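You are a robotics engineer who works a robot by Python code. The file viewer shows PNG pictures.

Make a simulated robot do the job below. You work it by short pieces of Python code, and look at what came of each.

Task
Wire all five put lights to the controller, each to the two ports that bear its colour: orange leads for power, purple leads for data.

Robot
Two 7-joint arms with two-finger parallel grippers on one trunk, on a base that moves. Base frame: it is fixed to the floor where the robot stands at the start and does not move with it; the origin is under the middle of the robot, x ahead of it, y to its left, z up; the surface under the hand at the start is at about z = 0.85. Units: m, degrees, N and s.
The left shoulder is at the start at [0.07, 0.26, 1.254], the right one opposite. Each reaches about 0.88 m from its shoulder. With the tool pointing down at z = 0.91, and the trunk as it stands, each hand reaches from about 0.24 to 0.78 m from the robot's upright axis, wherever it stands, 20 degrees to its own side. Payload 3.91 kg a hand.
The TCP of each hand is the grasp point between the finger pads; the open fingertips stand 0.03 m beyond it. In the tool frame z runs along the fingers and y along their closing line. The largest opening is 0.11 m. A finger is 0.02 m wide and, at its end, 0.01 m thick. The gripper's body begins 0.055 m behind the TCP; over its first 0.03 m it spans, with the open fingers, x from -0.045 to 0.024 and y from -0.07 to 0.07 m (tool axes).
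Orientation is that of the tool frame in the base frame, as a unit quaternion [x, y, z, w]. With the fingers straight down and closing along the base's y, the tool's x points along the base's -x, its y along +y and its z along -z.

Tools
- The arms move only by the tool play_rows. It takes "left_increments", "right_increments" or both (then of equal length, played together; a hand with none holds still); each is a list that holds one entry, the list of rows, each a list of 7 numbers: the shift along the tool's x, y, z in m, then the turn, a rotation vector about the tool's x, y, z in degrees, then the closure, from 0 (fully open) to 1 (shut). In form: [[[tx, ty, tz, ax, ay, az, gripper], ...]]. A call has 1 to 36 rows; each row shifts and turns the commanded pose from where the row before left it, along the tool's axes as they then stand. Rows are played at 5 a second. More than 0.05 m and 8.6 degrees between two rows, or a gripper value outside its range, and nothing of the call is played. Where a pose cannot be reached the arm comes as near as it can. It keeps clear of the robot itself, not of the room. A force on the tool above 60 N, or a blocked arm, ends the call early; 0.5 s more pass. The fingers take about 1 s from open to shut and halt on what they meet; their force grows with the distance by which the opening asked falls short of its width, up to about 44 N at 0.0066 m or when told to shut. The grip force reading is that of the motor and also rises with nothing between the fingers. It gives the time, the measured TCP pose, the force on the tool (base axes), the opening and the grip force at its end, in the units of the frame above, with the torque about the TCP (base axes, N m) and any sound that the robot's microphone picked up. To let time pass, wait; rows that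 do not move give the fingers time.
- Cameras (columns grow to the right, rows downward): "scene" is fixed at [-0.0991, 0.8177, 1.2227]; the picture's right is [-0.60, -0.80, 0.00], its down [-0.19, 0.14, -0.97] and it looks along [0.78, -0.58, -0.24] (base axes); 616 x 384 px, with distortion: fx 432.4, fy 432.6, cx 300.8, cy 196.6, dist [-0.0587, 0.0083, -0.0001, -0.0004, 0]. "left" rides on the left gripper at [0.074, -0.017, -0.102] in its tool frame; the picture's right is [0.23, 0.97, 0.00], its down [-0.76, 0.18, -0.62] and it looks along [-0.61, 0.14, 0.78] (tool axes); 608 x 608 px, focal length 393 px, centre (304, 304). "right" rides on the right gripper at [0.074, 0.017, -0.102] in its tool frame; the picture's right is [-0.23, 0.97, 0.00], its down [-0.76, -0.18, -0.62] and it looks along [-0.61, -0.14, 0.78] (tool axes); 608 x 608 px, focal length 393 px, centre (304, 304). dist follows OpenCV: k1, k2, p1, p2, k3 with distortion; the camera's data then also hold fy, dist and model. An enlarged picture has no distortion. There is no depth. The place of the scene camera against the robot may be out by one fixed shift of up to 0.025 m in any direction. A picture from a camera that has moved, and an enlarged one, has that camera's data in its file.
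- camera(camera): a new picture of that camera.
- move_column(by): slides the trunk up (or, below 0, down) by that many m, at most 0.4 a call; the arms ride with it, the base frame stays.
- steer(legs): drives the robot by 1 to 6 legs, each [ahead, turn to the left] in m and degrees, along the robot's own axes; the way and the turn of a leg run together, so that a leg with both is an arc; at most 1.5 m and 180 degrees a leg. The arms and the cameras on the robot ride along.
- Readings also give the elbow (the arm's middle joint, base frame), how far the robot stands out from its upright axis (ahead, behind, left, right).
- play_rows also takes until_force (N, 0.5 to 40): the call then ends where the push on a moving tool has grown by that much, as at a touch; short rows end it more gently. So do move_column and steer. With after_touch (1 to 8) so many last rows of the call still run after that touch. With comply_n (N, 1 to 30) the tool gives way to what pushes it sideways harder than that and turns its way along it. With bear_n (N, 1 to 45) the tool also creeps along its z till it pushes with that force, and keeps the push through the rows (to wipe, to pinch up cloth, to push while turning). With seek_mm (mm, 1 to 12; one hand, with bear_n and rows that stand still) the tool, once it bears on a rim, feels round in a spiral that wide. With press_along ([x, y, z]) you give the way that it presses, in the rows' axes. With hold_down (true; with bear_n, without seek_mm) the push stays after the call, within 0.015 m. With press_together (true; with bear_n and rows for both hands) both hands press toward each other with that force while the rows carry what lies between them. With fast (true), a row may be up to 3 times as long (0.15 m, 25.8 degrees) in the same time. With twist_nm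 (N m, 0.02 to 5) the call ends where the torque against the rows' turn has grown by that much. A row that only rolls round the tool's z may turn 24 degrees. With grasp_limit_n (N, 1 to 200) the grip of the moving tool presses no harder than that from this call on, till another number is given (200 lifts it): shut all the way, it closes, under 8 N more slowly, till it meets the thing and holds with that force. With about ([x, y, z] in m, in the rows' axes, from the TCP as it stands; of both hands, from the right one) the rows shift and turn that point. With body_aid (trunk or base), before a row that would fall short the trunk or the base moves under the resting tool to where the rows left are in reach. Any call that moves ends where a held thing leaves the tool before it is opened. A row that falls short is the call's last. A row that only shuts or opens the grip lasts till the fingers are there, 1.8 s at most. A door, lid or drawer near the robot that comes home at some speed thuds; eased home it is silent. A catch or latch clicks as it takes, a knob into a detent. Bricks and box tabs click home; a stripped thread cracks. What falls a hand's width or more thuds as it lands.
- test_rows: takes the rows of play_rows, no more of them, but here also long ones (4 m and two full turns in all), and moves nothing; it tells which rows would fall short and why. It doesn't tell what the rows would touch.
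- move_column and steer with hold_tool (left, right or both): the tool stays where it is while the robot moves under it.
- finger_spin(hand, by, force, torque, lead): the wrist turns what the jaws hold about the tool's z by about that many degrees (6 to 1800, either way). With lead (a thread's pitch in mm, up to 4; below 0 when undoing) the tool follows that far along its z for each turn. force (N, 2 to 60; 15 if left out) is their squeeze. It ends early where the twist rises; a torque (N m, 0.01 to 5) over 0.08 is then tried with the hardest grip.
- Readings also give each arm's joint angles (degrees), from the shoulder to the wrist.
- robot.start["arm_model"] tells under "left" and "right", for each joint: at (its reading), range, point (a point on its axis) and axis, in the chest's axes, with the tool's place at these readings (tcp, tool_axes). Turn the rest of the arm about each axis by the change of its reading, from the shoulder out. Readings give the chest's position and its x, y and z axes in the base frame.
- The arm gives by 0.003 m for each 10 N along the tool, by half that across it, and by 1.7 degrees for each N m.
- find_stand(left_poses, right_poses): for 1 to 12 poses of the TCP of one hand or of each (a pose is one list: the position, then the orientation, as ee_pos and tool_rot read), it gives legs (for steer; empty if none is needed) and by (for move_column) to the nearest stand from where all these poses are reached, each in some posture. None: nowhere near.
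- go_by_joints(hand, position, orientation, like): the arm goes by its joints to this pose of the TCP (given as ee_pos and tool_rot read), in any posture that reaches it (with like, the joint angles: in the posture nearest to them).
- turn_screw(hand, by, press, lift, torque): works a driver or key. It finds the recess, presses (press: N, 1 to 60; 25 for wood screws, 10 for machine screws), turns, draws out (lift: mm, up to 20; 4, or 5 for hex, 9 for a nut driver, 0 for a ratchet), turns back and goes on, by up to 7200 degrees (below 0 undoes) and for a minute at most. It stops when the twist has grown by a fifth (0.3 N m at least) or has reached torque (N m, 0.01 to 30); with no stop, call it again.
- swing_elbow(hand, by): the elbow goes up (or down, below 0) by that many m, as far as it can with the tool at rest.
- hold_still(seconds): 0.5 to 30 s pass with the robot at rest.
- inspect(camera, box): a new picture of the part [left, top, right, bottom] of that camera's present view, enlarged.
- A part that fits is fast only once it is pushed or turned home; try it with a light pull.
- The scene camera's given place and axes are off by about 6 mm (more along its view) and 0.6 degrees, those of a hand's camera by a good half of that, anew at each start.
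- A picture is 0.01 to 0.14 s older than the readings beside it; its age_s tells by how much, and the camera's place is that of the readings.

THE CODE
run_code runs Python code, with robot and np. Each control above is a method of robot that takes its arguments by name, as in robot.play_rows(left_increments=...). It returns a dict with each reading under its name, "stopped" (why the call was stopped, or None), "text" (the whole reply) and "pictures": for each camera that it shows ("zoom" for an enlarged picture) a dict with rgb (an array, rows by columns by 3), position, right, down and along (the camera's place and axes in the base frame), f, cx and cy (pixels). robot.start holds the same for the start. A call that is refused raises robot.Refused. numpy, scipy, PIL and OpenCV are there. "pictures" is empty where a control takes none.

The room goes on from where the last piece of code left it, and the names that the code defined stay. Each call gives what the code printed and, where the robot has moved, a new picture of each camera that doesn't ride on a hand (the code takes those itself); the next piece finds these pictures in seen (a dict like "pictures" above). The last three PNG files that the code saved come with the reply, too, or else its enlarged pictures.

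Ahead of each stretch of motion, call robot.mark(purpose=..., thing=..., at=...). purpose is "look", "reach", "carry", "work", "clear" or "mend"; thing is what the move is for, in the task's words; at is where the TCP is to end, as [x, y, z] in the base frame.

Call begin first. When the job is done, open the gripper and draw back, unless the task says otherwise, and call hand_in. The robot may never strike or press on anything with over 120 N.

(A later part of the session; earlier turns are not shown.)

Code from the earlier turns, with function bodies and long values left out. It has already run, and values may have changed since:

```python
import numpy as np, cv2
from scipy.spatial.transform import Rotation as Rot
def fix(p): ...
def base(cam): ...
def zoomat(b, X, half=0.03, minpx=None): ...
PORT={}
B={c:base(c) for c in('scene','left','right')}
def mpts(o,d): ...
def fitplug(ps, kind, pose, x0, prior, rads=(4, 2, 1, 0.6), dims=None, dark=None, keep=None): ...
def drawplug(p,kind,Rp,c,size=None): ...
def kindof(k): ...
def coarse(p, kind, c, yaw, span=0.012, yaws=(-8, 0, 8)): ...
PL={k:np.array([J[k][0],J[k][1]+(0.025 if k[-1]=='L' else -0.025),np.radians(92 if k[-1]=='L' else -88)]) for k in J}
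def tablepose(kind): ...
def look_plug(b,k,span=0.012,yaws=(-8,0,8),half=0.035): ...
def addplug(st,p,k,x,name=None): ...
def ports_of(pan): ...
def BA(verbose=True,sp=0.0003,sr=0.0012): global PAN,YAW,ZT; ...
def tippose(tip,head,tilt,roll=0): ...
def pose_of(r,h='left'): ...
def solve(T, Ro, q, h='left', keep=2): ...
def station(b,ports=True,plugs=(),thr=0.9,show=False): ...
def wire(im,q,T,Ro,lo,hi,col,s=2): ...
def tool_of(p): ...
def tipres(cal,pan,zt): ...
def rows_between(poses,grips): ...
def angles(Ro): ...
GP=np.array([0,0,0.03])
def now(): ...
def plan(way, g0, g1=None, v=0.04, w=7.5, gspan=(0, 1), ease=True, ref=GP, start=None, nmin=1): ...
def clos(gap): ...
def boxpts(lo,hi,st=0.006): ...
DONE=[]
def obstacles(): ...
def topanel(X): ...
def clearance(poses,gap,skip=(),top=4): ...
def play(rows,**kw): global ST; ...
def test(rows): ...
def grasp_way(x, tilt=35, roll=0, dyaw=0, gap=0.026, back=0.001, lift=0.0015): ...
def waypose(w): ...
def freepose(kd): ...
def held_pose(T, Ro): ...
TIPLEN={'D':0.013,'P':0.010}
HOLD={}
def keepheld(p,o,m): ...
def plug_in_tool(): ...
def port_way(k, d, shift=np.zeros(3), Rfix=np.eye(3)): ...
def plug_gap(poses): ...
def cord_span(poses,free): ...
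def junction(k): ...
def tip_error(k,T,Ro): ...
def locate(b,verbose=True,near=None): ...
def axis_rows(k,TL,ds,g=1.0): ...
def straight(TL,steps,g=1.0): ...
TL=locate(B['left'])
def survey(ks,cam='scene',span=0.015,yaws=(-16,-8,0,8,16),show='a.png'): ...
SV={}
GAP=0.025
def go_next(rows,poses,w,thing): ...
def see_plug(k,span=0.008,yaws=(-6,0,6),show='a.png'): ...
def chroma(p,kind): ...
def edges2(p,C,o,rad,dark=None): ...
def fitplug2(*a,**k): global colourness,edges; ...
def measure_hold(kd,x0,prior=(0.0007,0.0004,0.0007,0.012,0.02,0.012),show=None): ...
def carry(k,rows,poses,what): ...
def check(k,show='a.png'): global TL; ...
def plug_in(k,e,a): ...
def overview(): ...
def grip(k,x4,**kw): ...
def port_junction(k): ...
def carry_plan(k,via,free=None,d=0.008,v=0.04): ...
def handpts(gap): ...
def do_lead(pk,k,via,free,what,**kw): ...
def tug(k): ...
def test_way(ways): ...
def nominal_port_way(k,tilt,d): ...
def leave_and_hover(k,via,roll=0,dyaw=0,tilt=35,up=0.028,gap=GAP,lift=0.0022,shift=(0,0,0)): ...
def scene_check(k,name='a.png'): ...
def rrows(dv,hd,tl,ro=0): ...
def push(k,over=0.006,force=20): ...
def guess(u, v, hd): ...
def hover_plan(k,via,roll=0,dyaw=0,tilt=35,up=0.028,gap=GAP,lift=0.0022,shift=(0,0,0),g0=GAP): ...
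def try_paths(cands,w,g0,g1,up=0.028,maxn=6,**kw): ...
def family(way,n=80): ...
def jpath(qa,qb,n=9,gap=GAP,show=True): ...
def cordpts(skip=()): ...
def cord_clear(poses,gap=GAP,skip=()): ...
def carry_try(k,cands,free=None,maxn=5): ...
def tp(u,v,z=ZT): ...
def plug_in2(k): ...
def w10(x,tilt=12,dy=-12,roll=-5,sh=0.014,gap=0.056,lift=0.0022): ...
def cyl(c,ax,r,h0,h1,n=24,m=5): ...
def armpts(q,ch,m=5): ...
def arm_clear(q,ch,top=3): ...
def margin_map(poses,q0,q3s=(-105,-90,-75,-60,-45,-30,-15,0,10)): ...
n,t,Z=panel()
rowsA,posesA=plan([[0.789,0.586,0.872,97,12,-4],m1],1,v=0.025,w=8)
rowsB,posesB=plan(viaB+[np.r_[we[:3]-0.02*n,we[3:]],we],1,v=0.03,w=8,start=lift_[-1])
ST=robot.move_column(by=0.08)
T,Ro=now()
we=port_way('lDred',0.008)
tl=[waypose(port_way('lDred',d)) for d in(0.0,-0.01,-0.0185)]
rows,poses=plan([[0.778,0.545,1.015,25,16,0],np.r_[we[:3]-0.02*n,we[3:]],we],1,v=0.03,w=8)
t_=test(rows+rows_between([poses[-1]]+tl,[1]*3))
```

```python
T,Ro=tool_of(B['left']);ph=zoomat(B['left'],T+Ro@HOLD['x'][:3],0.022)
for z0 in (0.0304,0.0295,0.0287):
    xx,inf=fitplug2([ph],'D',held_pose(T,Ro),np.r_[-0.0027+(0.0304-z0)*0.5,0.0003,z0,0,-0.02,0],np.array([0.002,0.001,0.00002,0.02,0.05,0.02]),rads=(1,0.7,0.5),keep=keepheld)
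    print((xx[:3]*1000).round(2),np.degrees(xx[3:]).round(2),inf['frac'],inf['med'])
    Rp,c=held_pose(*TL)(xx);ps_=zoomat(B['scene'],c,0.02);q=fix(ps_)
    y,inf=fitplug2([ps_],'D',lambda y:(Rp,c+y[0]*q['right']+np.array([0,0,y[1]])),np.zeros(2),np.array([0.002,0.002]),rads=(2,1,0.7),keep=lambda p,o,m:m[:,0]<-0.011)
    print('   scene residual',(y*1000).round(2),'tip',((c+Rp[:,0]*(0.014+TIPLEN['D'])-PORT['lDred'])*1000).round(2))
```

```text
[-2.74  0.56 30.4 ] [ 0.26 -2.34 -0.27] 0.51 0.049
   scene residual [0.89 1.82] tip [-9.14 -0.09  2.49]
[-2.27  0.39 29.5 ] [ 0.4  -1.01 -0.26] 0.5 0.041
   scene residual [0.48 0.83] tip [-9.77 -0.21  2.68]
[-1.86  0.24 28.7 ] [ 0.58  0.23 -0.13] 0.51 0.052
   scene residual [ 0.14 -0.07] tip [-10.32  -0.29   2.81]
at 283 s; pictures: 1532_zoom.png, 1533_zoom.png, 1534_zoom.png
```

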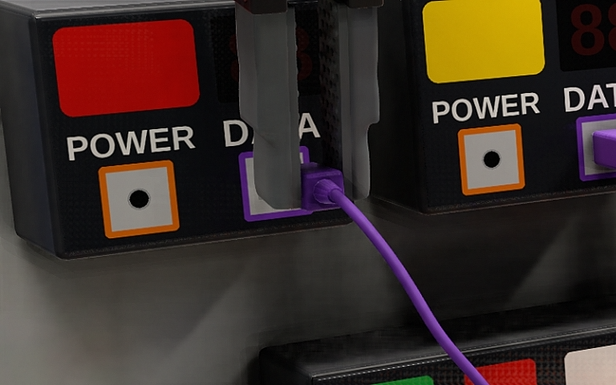

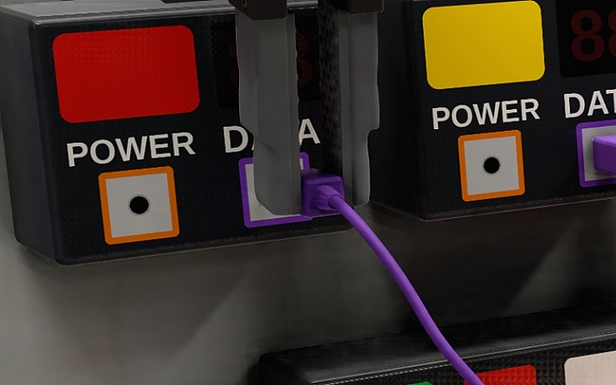

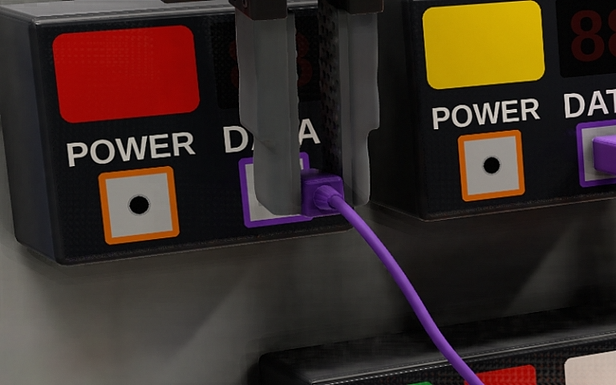

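```python
_defs=measure_hold.__defaults__
measure_hold.__defaults__=((0.0007,0.0004,0.00002,0.012,0.02,0.012),None)
HOLD['x']=np.r_[-0.00195,0.00027,0.02885,np.radians([0.4,0,-0.1])]
e,a=check('lDred')
ok=plug_in2('lDred');print(ok,len(DONE))
measure_hold.__defaults__=_defs
```

```text
hold [-1.94  0.26 28.85] [ 0.56  0.06 -0.16] 0.5 0.05 [0.04 0.04 0.02]
locate {'cPgreen': (45, 0.05), 'cPred': (40, 0.07), 'cPwhite': (37, 0.15), 'lPred': (33, 0.02), 'lDred': (26, 0.02), 'lPyellow': (76, 0.02)} dT [ 0.19  0.03 -0.26] dR [-0.01 -0.05  0.05] band -0.06
tip against port [-10.22   0.03   2.76] [-0.62  1.59  0.33]
t 284.3 stop None tip [0.8274 0.5312 1.0453] [ 1.  12.3  0.1] F [0.0, 0.0, -0.7] gap 0.0138 43.8 q [ 55.  26.  24.  41. -64. -89.  30.] ee-cam [-0.2  0.9 -0.6]
  | left joints allow a turn about the tool's z of: [240.0, -340.0]
hold [-1.92  0.27 28.85] [ 0.51 -0.03  0.14] 0.54 0.047 [0.05 0.04 0.02]
locate {'cPgreen': (45, 0.05), 'cPred': (39, 0.07), 'cPwhite': (38, 0.14), 'lPred': (40, 0.04), 'lDred': (27, 0.02), 'lPyellow': (76, 0.03)} dT [0.76 0.83 0.05] dR [-0.    0.01  0.03] band -0.06
tip against port [-4.3   0.13 -0.7 ] [ 0.25 -0.32 -0.21]
t 287.2 stop None tip [0.8446 0.5324 1.0451] [ 1.4 11.1 -0.2] F [-15.0, -1.1, -1.1] gap 0.0138 44.2 q [ 59.  27.  16.  33. -53. -84.  23.] ee-cam [-0.9 -0.4 -0.7]
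  | left joints allow a turn about the tool's z of: [210.0, -260.0]
  | heard: snap
hold [-1.92  0.28 28.85] [0.51 0.19 0.18] 0.54 0.05 [0.04 0.04 0.02]
locate {'cPgreen': (44, 0.07), 'cPred': (39, 0.08), 'cPwhite': (35, 0.16), 'lPred': (61, 0.01), 'lPyellow': (76, 0.03)} dT [0.71 0.2  0.88] dR [ 0.06  0.02 -0.03] band -0.06
tip against port [12.91  0.33 -0.82] [0.01 1.15 0.14]
t 288.0 stop None tip [0.8448 0.5326 1.0445] [ 1.5 12.1 -0.1] F [4.5, 1.7, -0.6] gap 0.0138 44.3 q [ 58.  27.  18.  36. -56. -85.  26.] ee-cam [-0.8 -0.6 -1.1]
  | left joints allow a turn about the tool's z of: [220.0, -270.0]
hold [-1.9   0.3  28.86] [0.49 0.12 0.23] 0.54 0.055 [0.05 0.04 0.02]
locate {'cPgreen': (45, 0.07), 'cPred': (39, 0.08), 'cPwhite': (36, 0.15), 'lPred': (62, 0.02), 'lPyellow': (76, 0.04)} dT [ 0.48 -0.11  1.11] dR [0.02 0.03 0.  ] band -0.06
tip against port [12.81  0.35 -0.68] [0.1  0.06 0.29]
pull 4.5 N; depth 12.9 -> 12.8 holds
True 18
at 288 s; pictures: scene, a.png
```

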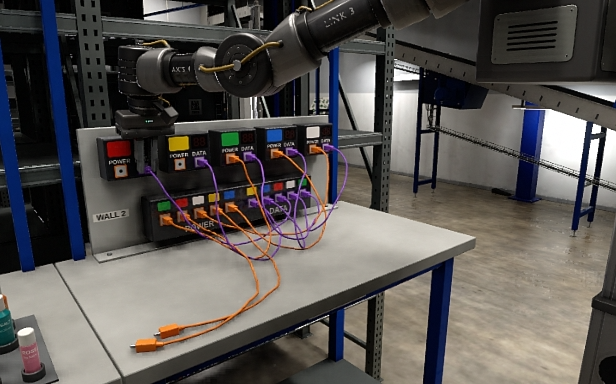

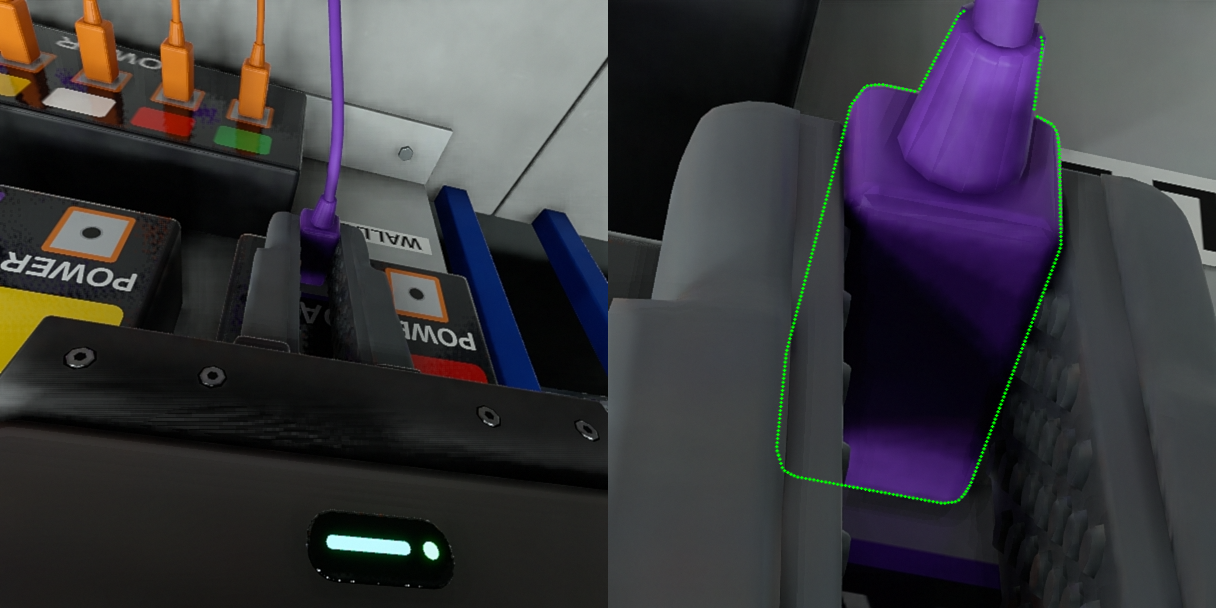

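```python
B['scene']=base('scene');survey(['1L','2L'],span=0.006,yaws=(-6,0,6),show='a.png')
for k_ in ['1L','2L']: PL[k_]=SV[k_].copy()
def plug_clear(poses,gap,xo):
    Rp,c=tablepose('P')(xo[:3]);H=handpts(gap);pts=np.vstack([H['finger'],H['shank']]);best_=9
    for T_,R_ in poses:
        W=((pts@R_.T+T_)-c)@Rp
        for lo,hi in (([-0.014,-0.0075,-0.007],[0.014,0.0075,0.007]),([0.014,-0.00275,-0.00275],[0.0235,0.00275,0.00275]),([-0.024,-0.004,-0.004],[-0.014,0.004,0.004])):
            e_=np.maximum(np.array(lo)-W,W-np.array(hi));best_=min(best_,(np.linalg.norm(np.maximum(e_,0),axis=1)+np.minimum(e_.max(1),0)).min())
    return round(best_*1000,1)
for gap in (0.025,0.022,0.020):
    for dy in (0,4,8):
        w=grasp_way(PL['1L'],35,0,dy,gap,back=0.0033,lift=0.0022);ps=[waypose(w+[0,0,z,0,0,0]) for z in np.linspace(0,0.02,9)]
        print(gap,dy,plug_clear(ps,gap,PL['2L']),plug_clear(ps,gap,PL['1L']))
```

```text
1L [0.4775 0.6688] 61.5 moved [-0. -0.] 0.94 0.103
2L [0.4958 0.6277] 84.4 moved [-0.  0.] 0.93 0.158
0.025 0 1.2 5.0
0.025 4 0.8 3.9
0.025 8 -0.1 2.8
0.022 0 2.6 3.5
0.022 4 1.9 2.4
0.022 8 1.0 1.3
0.02 0 3.6 2.5
0.02 4 2.9 1.4
0.02 8 2.0 0.4
at 288 s; pictures: a.png
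```

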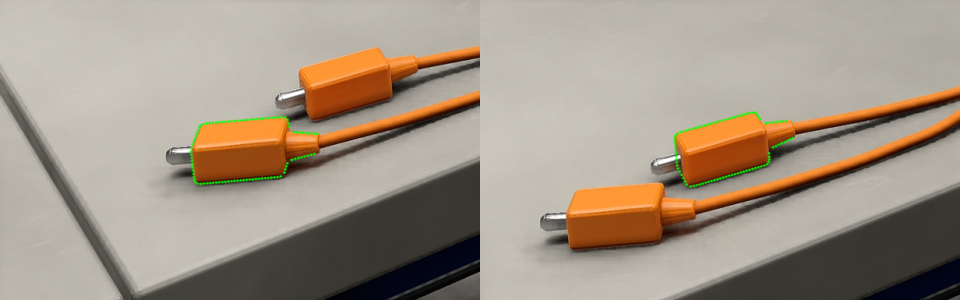

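```python
side=Rot.from_euler('z',61.5,degrees=True).apply([0,1,0])
tail=[[0.485,0.66,0.895,58,35,0],[0.62,0.62,0.98,25,35,0],nominal_port_way('lPred',35,0.055),nominal_port_way('lPred',35,0.008)]
for via in ([[0.77,0.55,1.07,5,30,0],[0.60,0.63,0.98,35,38,0]],[[0.78,0.55,1.07,3,35,0],[0.60,0.63,0.97,30,40,0]],[[0.76,0.56,1.06,10,28,0]]):
    rows,poses,w=leave_and_hover('1L',via,shift=side*0.0015)
    r2=rows_between([poses[-1]]+[waypose(np.array(w_,float)) for w_ in [w]+tail],[0.8]*5);print('  ',test(rows+r2)[:250],cord_clear(poses[2:]),clearance(poses[:4],GAP,top=2))
```

```text
14 [('finger', 'lDred', 27.1, 0), ('shank', 'lDred', 58.7, 0), ('finger', 'light0', 59.7, 0), ('shank', 'light0', 71.9, 0)] every row is in reach
   every row is in reach (26, 0) [('finger', 'lDred', 4.4, 0), ('finger', 'light0', 5.7, 0)]
16 [('finger', 'lDred', 18.7, 0), ('finger', 'light0', 43.8, 0), ('shank', 'lDred', 51.7, 0), ('shank', 'light0', 55.9, 0)] every row is in reach
   every row is in reach (25, 0) [('finger', 'lDred', 4.4, 0), ('finger', 'light0', 5.7, 0)]
14 [('finger', 'lDred', 26.8, 0), ('shank', 'lDred', 55.7, 0), ('finger', 'light0', 63.7, 0), ('shank', 'light0', 74.8, 0)] every row is in reach
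   every row is in reach (23, 0) [('finger', 'lDred', 4.4, 0), ('finger', 'light0', 5.7, 0)]
at 288 s; pictures: scene
```

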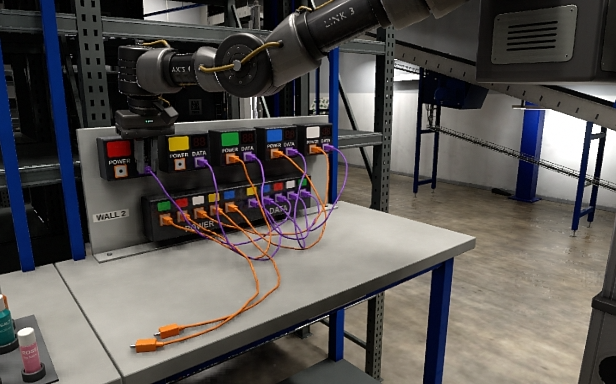

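```python
rows,poses,w=leave_and_hover('1L',[[0.77,0.55,1.07,5,30,0],[0.60,0.63,0.98,35,38,0]],shift=side*0.0015)
go_next(rows,poses,w,'orange power lead for the red light')
x2,inf=see_plug('2L',show='c.png');x4,inf=see_plug('1L')
```

```text
14 [('finger', 'lDred', 27.1, 0), ('shank', 'lDred', 58.7, 0), ('finger', 'light0', 59.7, 0), ('shank', 'light0', 71.9, 0)] every row is in reach
t 294.4 stop None tip [0.4758 0.6722 0.8872] [61.3 35.1 -0.1] F [0.1, 0.3, 0.2] gap 0.0248 0.1 q [ 12.  -4.  68. 100.  17. -66. -28.] ee-cam [ 0.2 -0.9 -1.1]
  | left joints allow a turn about the tool's z of: [310.0, -300.0]
2L [0.4947 0.6304] 84.2 dz 1.2 off [-1.1  2.7] 1.0 0.047
1L [0.4766 0.6712] 61.4 dz 1.2 off [-1.   2.4] 0.95 0.031
at 294 s; pictures: scene, c.png, a.png
```

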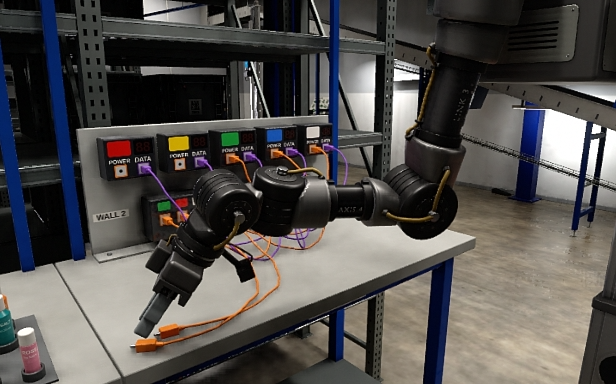

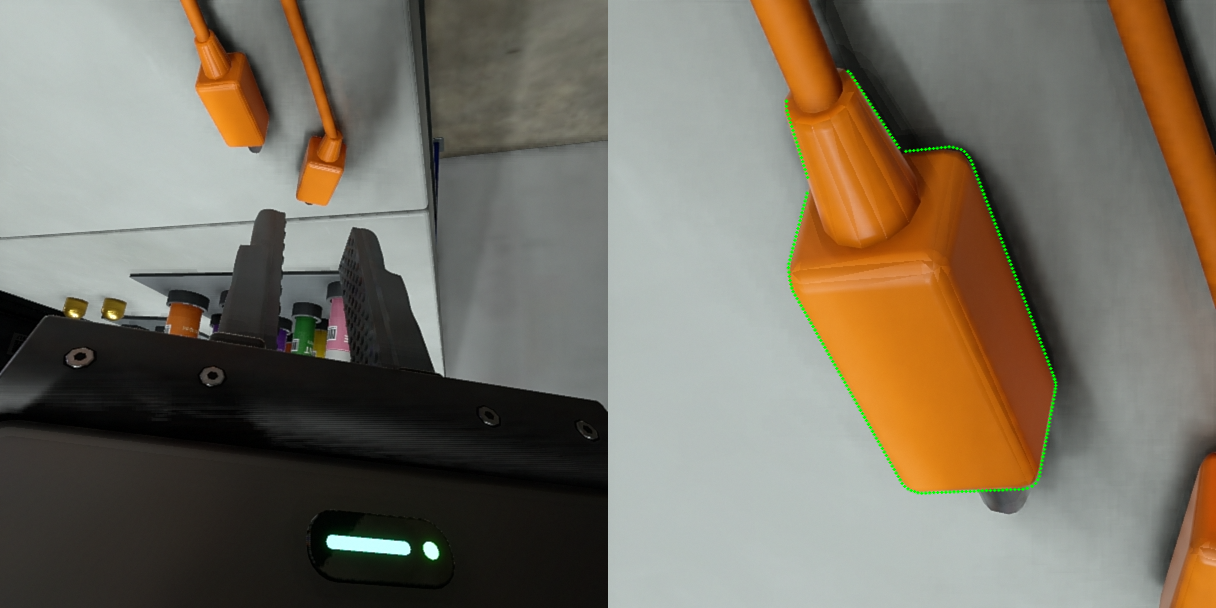

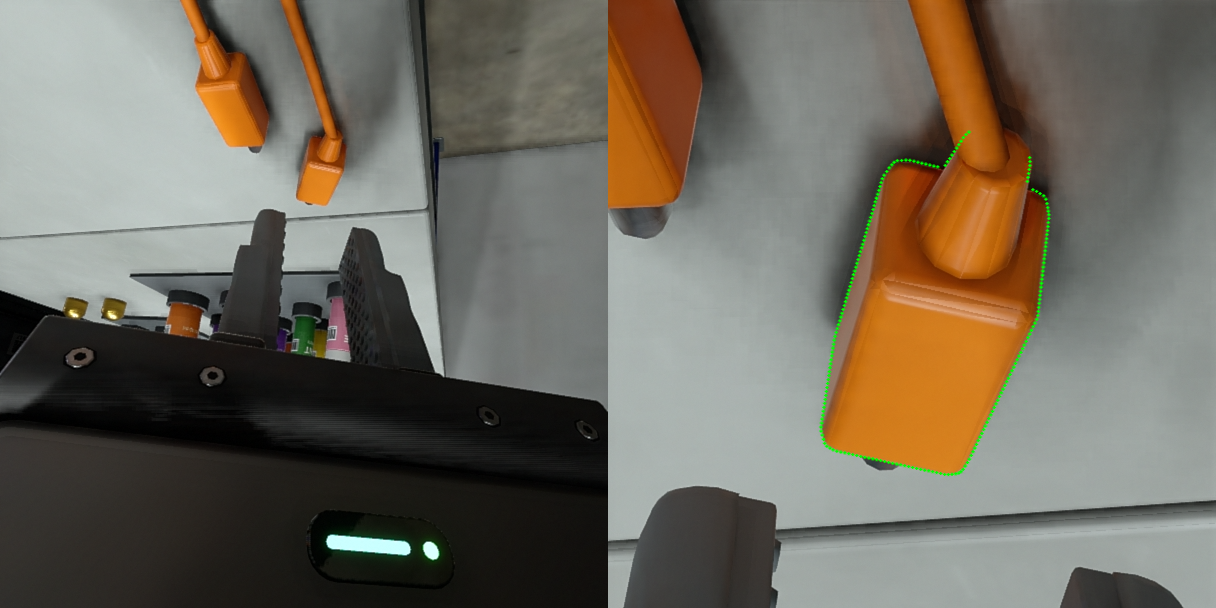

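```python
xs=x4.copy();xs[:2]+=side[:2]*0.0013
grip('1L',xs)
cands=[[[0.48,0.665,0.895,58,35,0],[x1,y1,z1,h1,35,0]] for x1,y1,z1,h1 in [(0.62,0.62,0.98,25),(0.66,0.60,1.0,15)]]
good=carry_try('lPred',cands,'cPred');print(ST['left_elbow'])
```

```text
t 296.2 stop None tip [0.4774 0.6732 0.858 ] [61.8 35.  -0.1] F [0.0, 0.4, -0.3] gap 0.0138 44.1 q [ 14.  -4.  71.  95.  13. -60. -27.] ee-cam [ 1.  -0.2 -1.4]
  | left joints allow a turn about the tool's z of: [310.0, -300.0]
elbow [0.3356, 0.2636, 1.0421]
expect [ 2.8309  0.2    30.1602]
hold [ 3.43  0.34 31.26] [-0.52 -0.13  0.72] 0.61 0.019 [0.31 0.14 0.62]
2 of 2 every row is in reach
(13, [[0.48, 0.665, 0.895, 58, 35, 0], [0.62, 0.62, 0.98, 25, 35, 0]], (45, 8), 0.425, [('finger', 'light0', 20.5, 11)])
(13, [[0.48, 0.665, 0.895, 58, 35, 0], [0.66, 0.6, 1.0, 15, 35, 0]], (44, 8), 0.425, [('finger', 'light0', 20.5, 11)])
[0.3356, 0.2636, 1.0421]
at 296 s; pictures: scene, a.png
```

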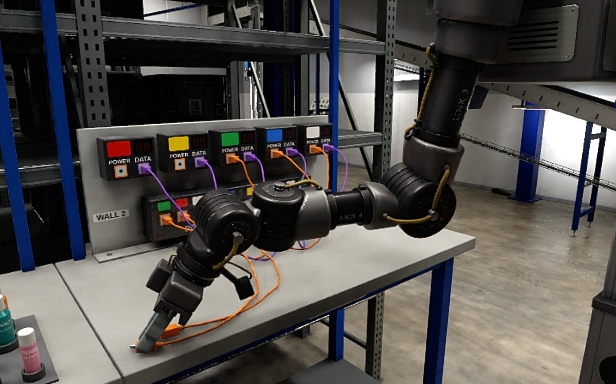

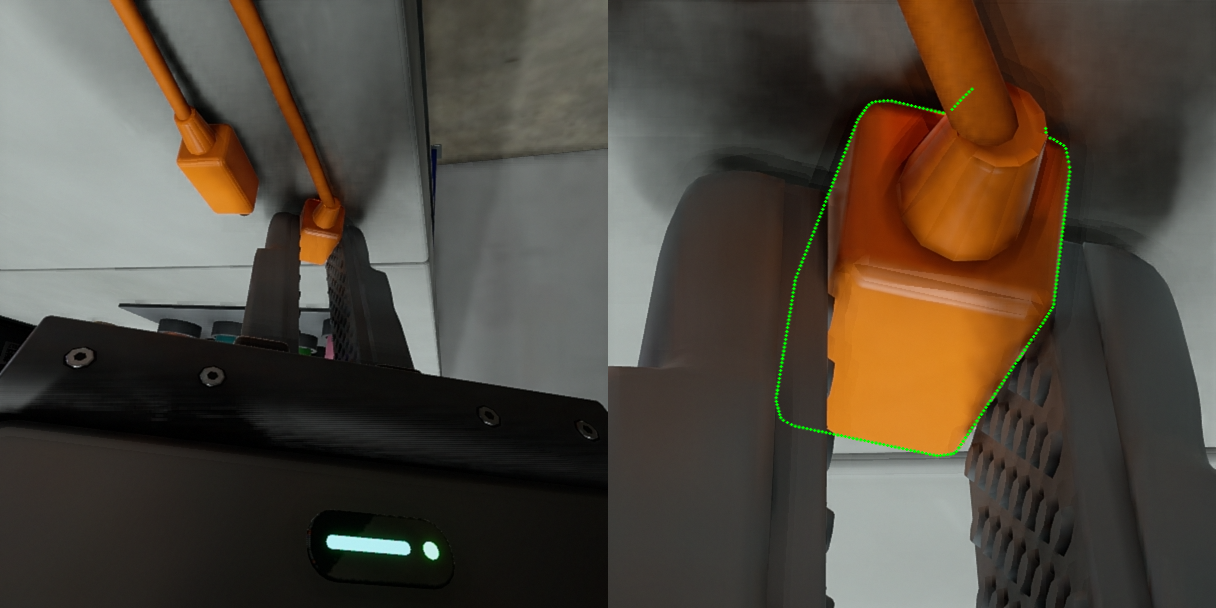

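```python
rows,poses=carry_plan('lPred',[[0.485,0.666,0.925,58,35,0],[0.64,0.62,1.01,25,35,0]],'cPred',v=0.036)
tl=[waypose(port_way('lPred',d)) for d in(0.0,-0.016)];t_=test(rows+rows_between([poses[-1]]+tl,[1]*2));print(t_,cord_clear(poses[:-3],0.015))
if t_=='every row is in reach':
    e,a=carry('lPred',rows,poses,'orange power lead for the red light');overview();print(ST['left_elbow'])
```

```text
15 [('finger', 'light0', 20.5, 15), ('finger', 'lDred', 23.4, 14), ('shank', 'lDred', 28.5, 15), ('shank', 'light0', 37.6, 15)] tip gap 8.0 span 0.425 every row is in reach
every row is in reach (43, 12)
t 299.8 stop None tip [0.8297 0.578  1.0487] [ 1.9 34.5 -0.7] F [-0.6, 0.4, -0.6] gap 0.0138 44.1 q [ 44.  10.  46.  71.   2. -85. -47.] ee-cam [ 0.7  1.  -0.4]
  | left joints allow a turn about the tool's z of: [250.0, -360.0]
hold [ 3.36  0.35 31.34] [ 0.11 -0.12  0.48] 0.65 0.02 [0.23 0.1  0.45]
locate {'cPgreen': (26, 0.02), 'lPred': (15, 0.03), 'lDred': (40, 0.03)} dT [-1.58  2.19 -0.06] dR [ 0.04 -0.    0.05] band -0.06
tip against port [-9.54 -1.3  -2.27] [-0.21  0.38  0.35]
b (385, 616, 3) 724.4 361.4 79.0
[0.5023, 0.3536, 1.161]
at 300 s; pictures: scene, a.png, r.png, b.png
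```

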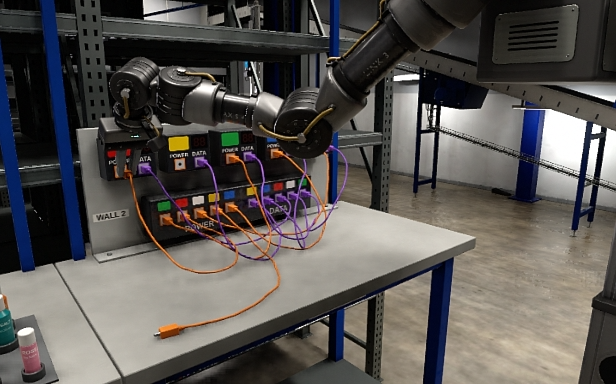

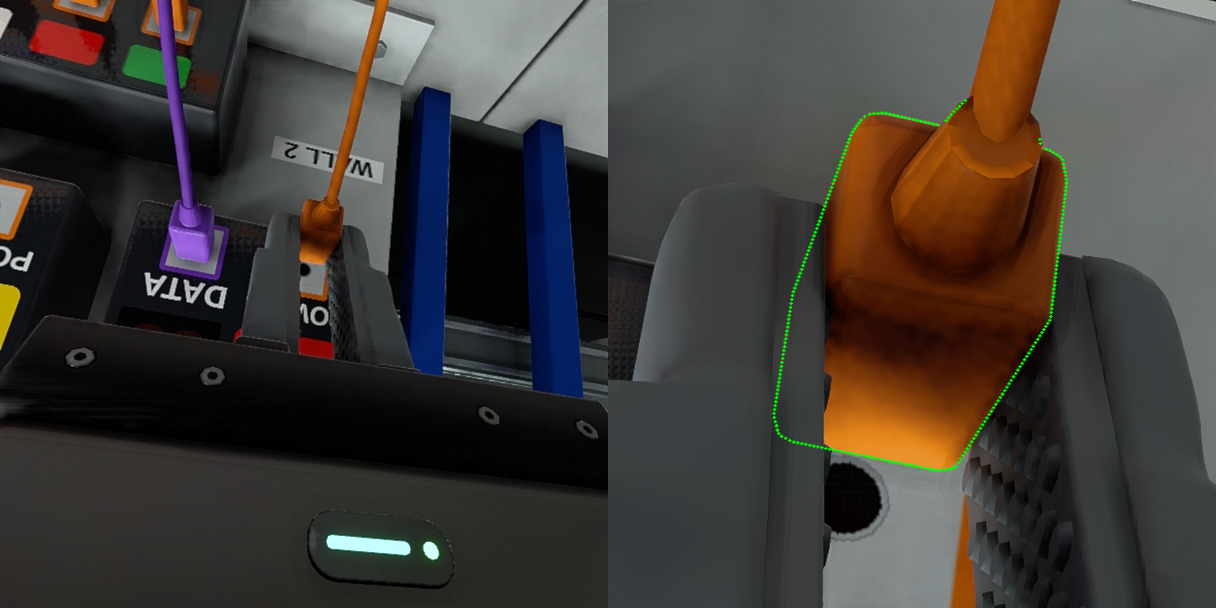

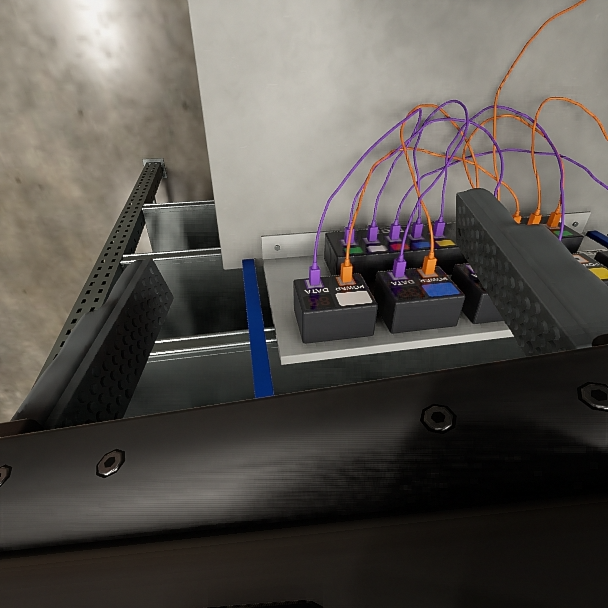

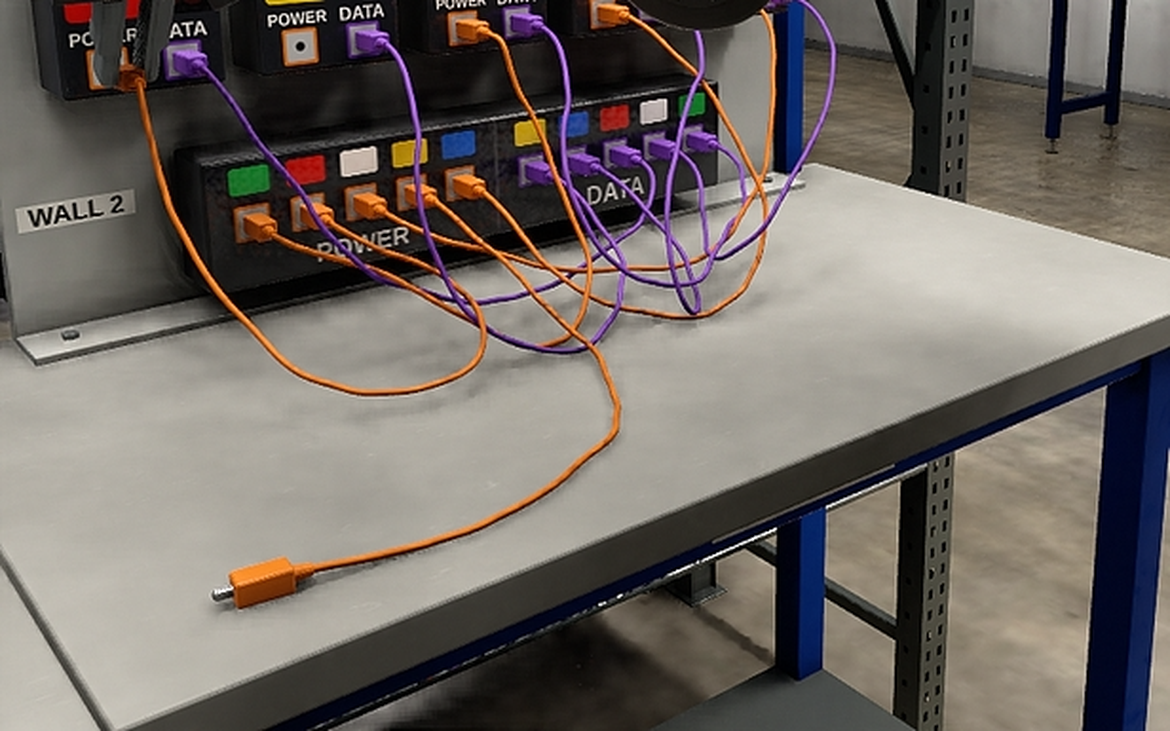

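```python
ok=plug_in2('lPred');print(ok,len(DONE))
B['scene']=base('scene');survey(['2L'],span=0.006,yaws=(-6,0,6),show=None);PL['2L']=SV['2L'].copy()
tail=[[0.50,0.62,0.90,78,35,0],[0.60,0.54,0.99,35,35,0],nominal_port_way('lPyellow',35,0.055),nominal_port_way('lPyellow',35,0.008)]
for via in ([[0.75,0.59,1.065,8,35,0],[0.58,0.62,0.97,50,38,0]],):
    rows,poses,w=leave_and_hover('2L',via)
    r2=rows_between([poses[-1]]+[waypose(np.array(w_,float)) for w_ in [w]+tail],[0.8]*5);print('  ',test(rows+r2)[:250],cord_clear(poses[2:]))
```

```text
t 301.4 stop None tip [0.8346 0.5808 1.0487] [ 1.4 34.7 -0.5] F [-0.9, -0.2, -0.4] gap 0.0138 44.0 q [ 45.  11.  46.  70.   1. -84. -47.] ee-cam [-1.7 -0.8 -1.7]
  | left joints allow a turn about the tool's z of: [250.0, -360.0]
hold [ 3.33  0.36 31.37] [ 0.12 -0.23  0.39] 0.65 0.02 [0.22 0.1  0.44]
locate {'cPgreen': (6, 0.02), 'lPred': (11, 0.04), 'lDred': (39, 0.02)} dT [-0.68  0.43  0.65] dR [ 0.03 -0.01 -0.  ] band -0.06
tip against port [-3.65 -0.66 -1.47] [-0.04  0.06 -0.18]
t 304.0 stop None tip [0.8476 0.5817 1.0511] [ 1.4 34.2 -0.5] F [-12.7, -0.4, -2.7] gap 0.0138 44.6 q [ 46.  12.  44.  65.   2. -82. -46.] ee-cam [-2.3 -0.1  0.5]
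  | left joints allow a turn about the tool's z of: [290.0, -350.0]
  | heard: snap
hold [ 3.37  0.35 31.31] [ 0.12 -0.12  0.37] 0.66 0.021 [0.21 0.1  0.41]
locate {'lPred': (11, 0.01), 'lDred': (39, 0.01)} dT [-0.28  0.84 -0.07] dR [0.03 0.   0.  ] band -0.05
tip against port [9.66 0.28 0.  ] [-0.1   0.72 -0.15]
t 304.9 stop None tip [0.8485 0.5813 1.0504] [ 1.9 35.2 -0.5] F [3.3, 2.0, -0.1] gap 0.0138 43.9 q [ 46.  11.  45.  67.   1. -82. -46.] ee-cam [ 0.2  0.3 -1.3]
  | left joints allow a turn about the tool's z of: [290.0, -350.0]
hold [ 3.39  0.36 31.28] [ 0.13 -0.14  0.38] 0.64 0.019 [0.22 0.1  0.43]
locate {'lPred': (12, 0.02), 'lDred': (39, 0.02)} dT [-0.51  1.03  0.07] dR [0.04 0.   0.  ] band -0.09
tip against port [10.27  0.18 -0.19] [-0.06 -0.34  0.29]
pull 3.4 N; depth 9.7 -> 10.3 holds
True 19
2L [0.4959 0.6276] 84.2 moved [ 0.1 -0.1] 0.92 0.124
15 [('finger', 'lPred', 57.3, 0), ('finger', 'lDred', 64.5, 0), ('shank', 'lPred', 84.4, 0), ('shank', 'lDred', 86.6, 0)] every row is in reach
   every row is in reach (27, 0)
at 305 s; pictures: scene, a.png
```

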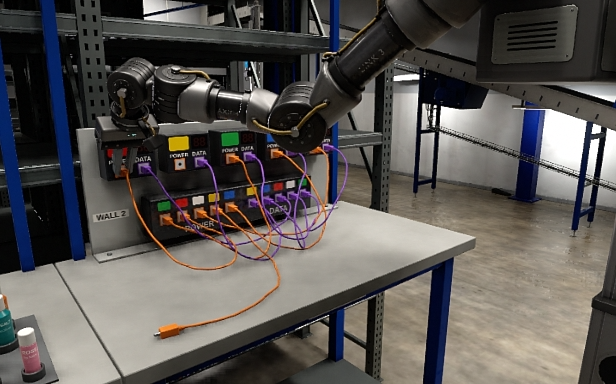

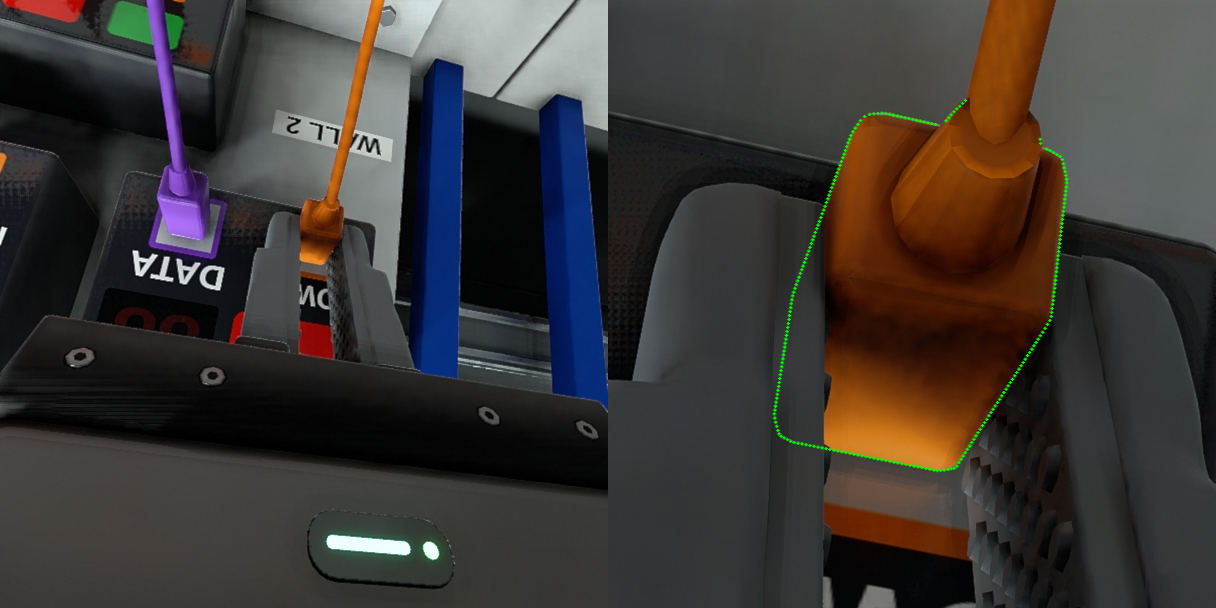

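```python
go_next(rows,poses,w,'orange power lead for the yellow light')
x4,inf=see_plug('2L');print(ST['left_elbow'],arm_clear(ST['left_joint angles'],np.array(ST['chest position'])))
```

```text
t 310.2 stop None tip [0.4934 0.6322 0.8891] [84.1 35.   0.4] F [-0.6, -1.0, 0.1] gap 0.0246 0.1 q [ -3.  20.   9.  95.  75. -76.   2.] ee-cam [0.3 1.1 0.9]
  | left joints allow a turn about the tool's z of: [360.0, -270.0]
2L [0.4946 0.6292] 84.4 dz 1.3 off [-1.3  1.6] 1.0 0.03
[0.2398, 0.3969, 1.0555] [(131, 'j5', 'table'), (147, 'fore', 'table'), (182, 'j4', 'table')]
at 310 s; pictures: scene, a.png
```

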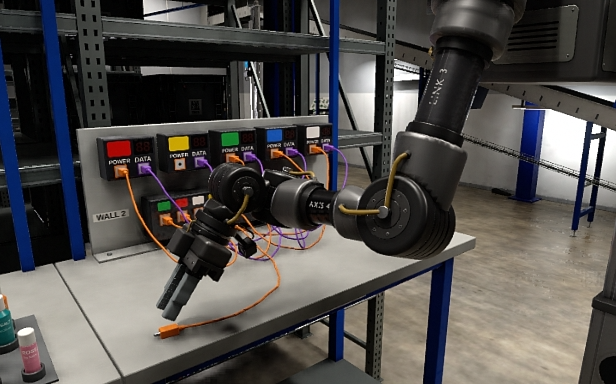

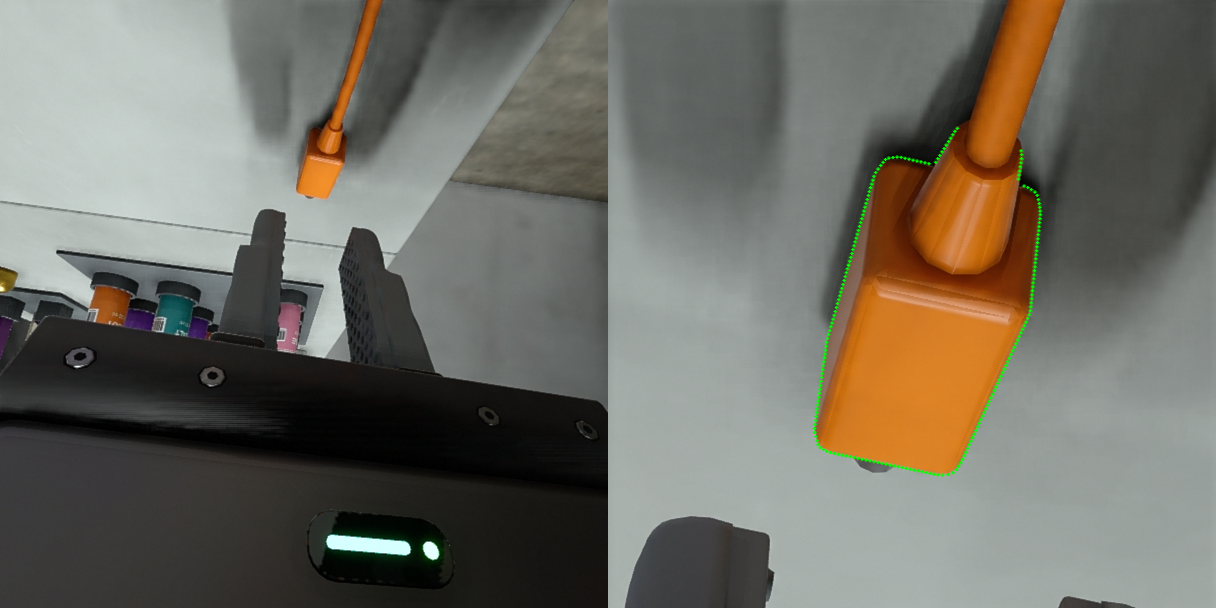

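```python
grip('2L',x4)
okg=0.012<ST['left_finger_gap']<0.0148 and np.abs(np.degrees(HOLD['x'][3:])).max()<4
cands=[[[0.505,0.622,0.895,78,35,0],[x1,y1,z1,h1,35,0],[0.74,0.46,1.055,5,35,0]] for x1,y1,z1,h1 in [(0.62,0.54,0.99,35),(0.60,0.55,0.97,40),(0.64,0.52,1.0,30)]]
good=carry_try('lPyellow',cands,'cPyellow')
if okg and good:
    rows,poses=carry_plan('lPyellow',good[0][1],'cPyellow')
    e,a=carry('lPyellow',rows,poses,'orange power lead for the yellow light');overview()
```

```text
t 312.2 stop None tip [0.4955 0.6317 0.8547] [84.6 35.2 -0.3] F [0.7, 1.4, 1.1] gap 0.0138 44.3 q [ -3.  13.  18.  91.  59. -68.   9.] ee-cam [ 0.7 -0.5 -1.3]
  | left joints allow a turn about the tool's z of: [360.0, -260.0]
elbow [0.2457, 0.3541, 1.0402]
expect [ 2.8309  0.2    30.1602]
hold [ 1.09  0.32 30.04] [-0.11 -0.   -0.1 ] 0.65 0.028 [0.26 0.11 0.49]
3 of 3 every row is in reach
(15, [[0.505, 0.622, 0.895, 78, 35, 0], [0.62, 0.54, 0.99, 35, 35, 0], [0.74, 0.46, 1.055, 5, 35, 0]], (55, 10), 0.415, [('finger', 'light1', 21.8, 13)])
(15, [[0.505, 0.622, 0.895, 78, 35, 0], [0.6, 0.55, 0.97, 40, 35, 0], [0.74, 0.46, 1.055, 5, 35, 0]], (55, 10), 0.415, [('finger', 'light1', 21.8, 13)])
(15, [[0.505, 0.622, 0.895, 78, 35, 0], [0.64, 0.52, 1.0, 30, 35, 0], [0.74, 0.46, 1.055, 5, 35, 0]], (54, 10), 0.415, [('finger', 'light1', 21.8, 13)])
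15 [('finger', 'light1', 21.8, 15), ('finger', 'lDyellow', 23.3, 14), ('shank', 'lDyellow', 27.4, 15), ('shank', 'light1', 39.1, 15)] tip gap 8.0 span 0.415 every row is in reach
t 315.9 stop None tip [0.833  0.4459 1.0504] [ 1.5 35.  -0.4] F [0.9, 0.1, -0.7] gap 0.0138 43.8 q [ 36.  -0.  27.  87.  28. -88. -53.] ee-cam [ 1.3 -0.  -0.1]
  | left joints allow a turn about the tool's z of: [260.0, -350.0]
hold [ 1.09  0.31 30.02] [ 0.34 -0.16 -0.19] 0.64 0.023 [0.22 0.1  0.42]
locate {'cPgreen': (14, 0.07), 'cPred': (44, 0.09), 'cPwhite': (42, 0.12), 'cPyellow': (24, 0.05), 'lPred': (46, 0.01), 'lDred': (45, 0.02), 'lPyellow': (17, 0.05), 'lDyellow': (39, 0.04)} dT [-0.9   0.9  -0.46] dR [ 0.06 -0.    0.05] band -0.06
tip against port [-8.44  0.19  1.64] [-0.53 -0.21  0.22]
b (385, 616, 3) 724.4 361.4 79.0
at 316 s; pictures: scene, a.png, r.png, b.png
```

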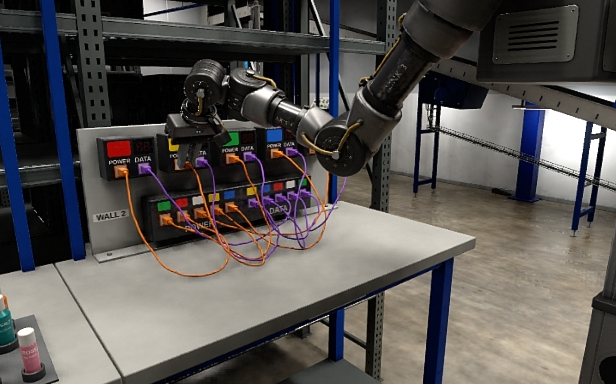

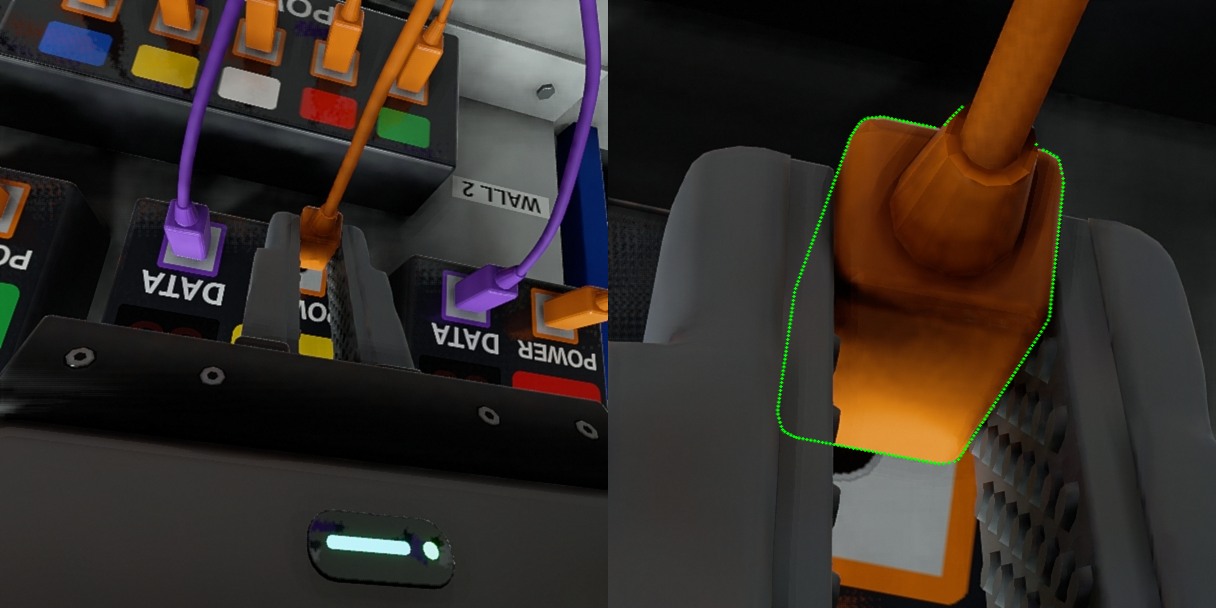

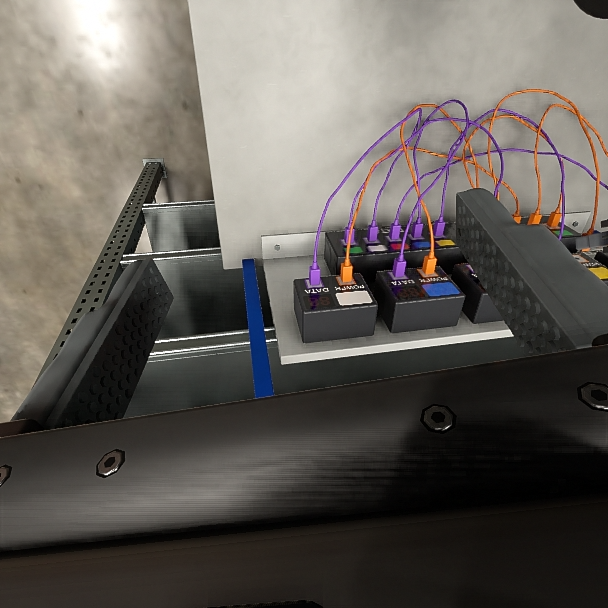

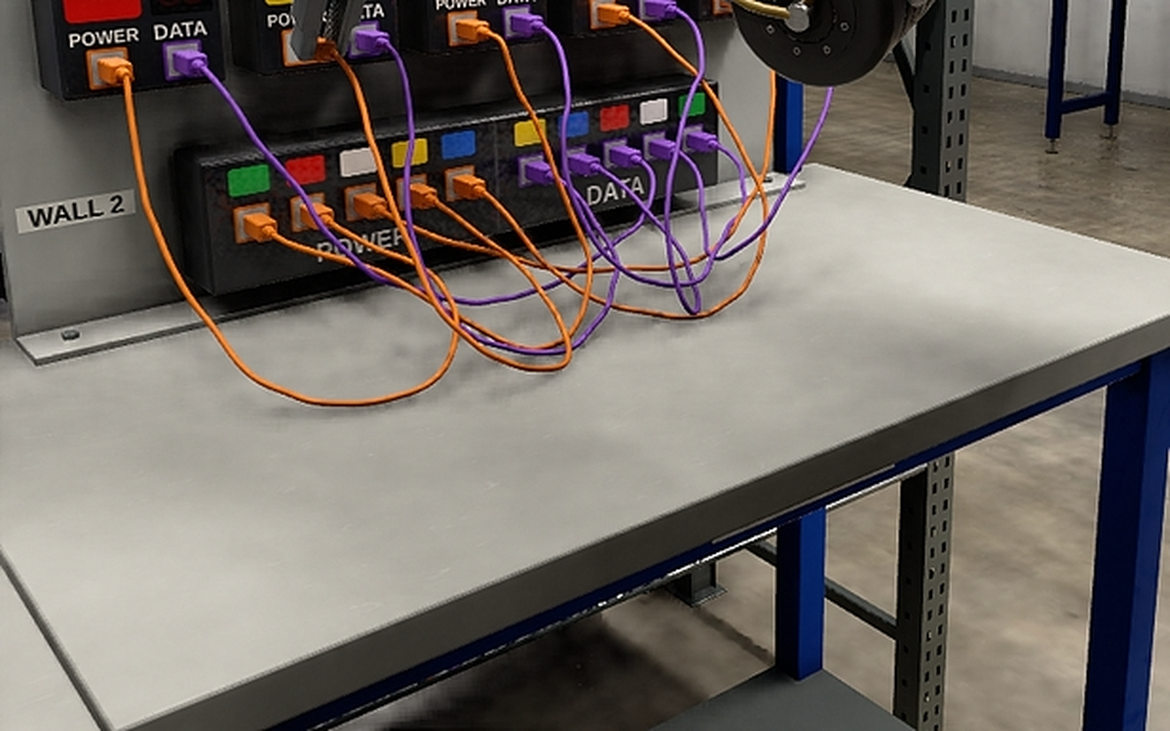

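```python
ok=plug_in('lPyellow',e,a);print(ok,len(DONE))
T,Ro=now();a0=angles(Ro);tip=T+Ro@GP;back=np.r_[tip-0.028*Ro[:,2]+[-0.004,0,0],a0]
for end in ([0.66,0.36,1.13,0,45,0],[0.66,0.33,1.12,0,50,0],[0.68,0.40,1.12,0,40,0]):
    rows,poses=plan([back,end],clos(GAP),0.0,v=0.04,w=8,gspan=(0.45,1));print(end,len(rows),clearance(poses[3:],0.06,top=2),test(rows))
```

```text
t 318.4 stop None tip [0.8513 0.4469 1.0481] [ 1.7 34.3  0.2] F [-11.7, 0.1, -0.7] gap 0.0138 44.6 q [ 39.   1.  26.  81.  27. -85. -52.] ee-cam [-0.7 -0.  -1.7]
  | left joints allow a turn about the tool's z of: [270.0, -350.0]
  | heard: snap
hold [ 1.11  0.32 30.  ] [ 0.39 -0.09 -0.07] 0.64 0.018 [0.23 0.1  0.44]
locate {'cPgreen': (14, 0.07), 'cPred': (47, 0.05), 'cPwhite': (25, 0.14), 'lPred': (43, 0.03), 'lDred': (46, 0.03), 'lPyellow': (11, 0.02), 'lDyellow': (38, 0.02)} dT [-0.78  0.45  0.4 ] dR [ 0.13  0.04 -0.03] band -0.06
tip against port [ 9.92  0.25 -0.1 ] [0.31 0.64 0.35]
t 319.4 stop None tip [0.8514 0.4469 1.0483] [ 1.6 34.9  0.5] F [3.2, -1.1, 1.0] gap 0.0138 44.3 q [ 38.   0.  27.  83.  27. -85. -53.] ee-cam [-0.4 -0.  -1.6]
  | left joints allow a turn about the tool's z of: [270.0, -350.0]
hold [ 1.15  0.3  29.92] [ 0.4  -0.05 -0.05] 0.66 0.016 [0.24 0.1  0.44]
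locate {'cPgreen': (14, 0.05), 'cPred': (46, 0.07), 'cPwhite': (24, 0.13), 'lPred': (42, 0.02), 'lDred': (46, 0.03), 'lPyellow': (11, 0.02), 'lDyellow': (39, 0.02)} dT [-0.92  0.39  0.04] dR [0.07 0.01 0.  ] band -0.05
tip against port [ 9.86  0.24 -0.03] [0.5  0.03 0.31]
pull 3.2 N; depth 9.9 -> 9.9 holds
True 20
[0.66, 0.36, 1.13, 0, 45, 0] 8 [('finger', 'lDyellow', 59.1, 0), ('finger', 'lPyellow', 60.4, 0)] left hand would fall short: row 5, 6, 7, 8 (row 5: the arm would meet the robot's body; short by 0.027 m and 2.0 degrees; another posture of the arm reaches the last pose; with body_aid the robot looks for a place from which the rows are in reach)
[0.66, 0.33, 1.12, 0, 50, 0] 8 [('finger', 'lDyellow', 60.7, 0), ('finger', 'lPyellow', 61.1, 0)] every row is in reach
[0.68, 0.4, 1.12, 0, 40, 0] 7 [('finger', 'lDyellow', 58.0, 0), ('finger', 'lPyellow', 59.9, 0)] left hand would fall short: row 5, 6, 7 (row 5: the arm would meet the robot's body; short by 0.025 m and 1.0 degrees; another posture of the arm reaches the last pose; with body_aid the robot looks for a place from which the rows are in reach)
at 319 s; pictures: scene, a.png
```

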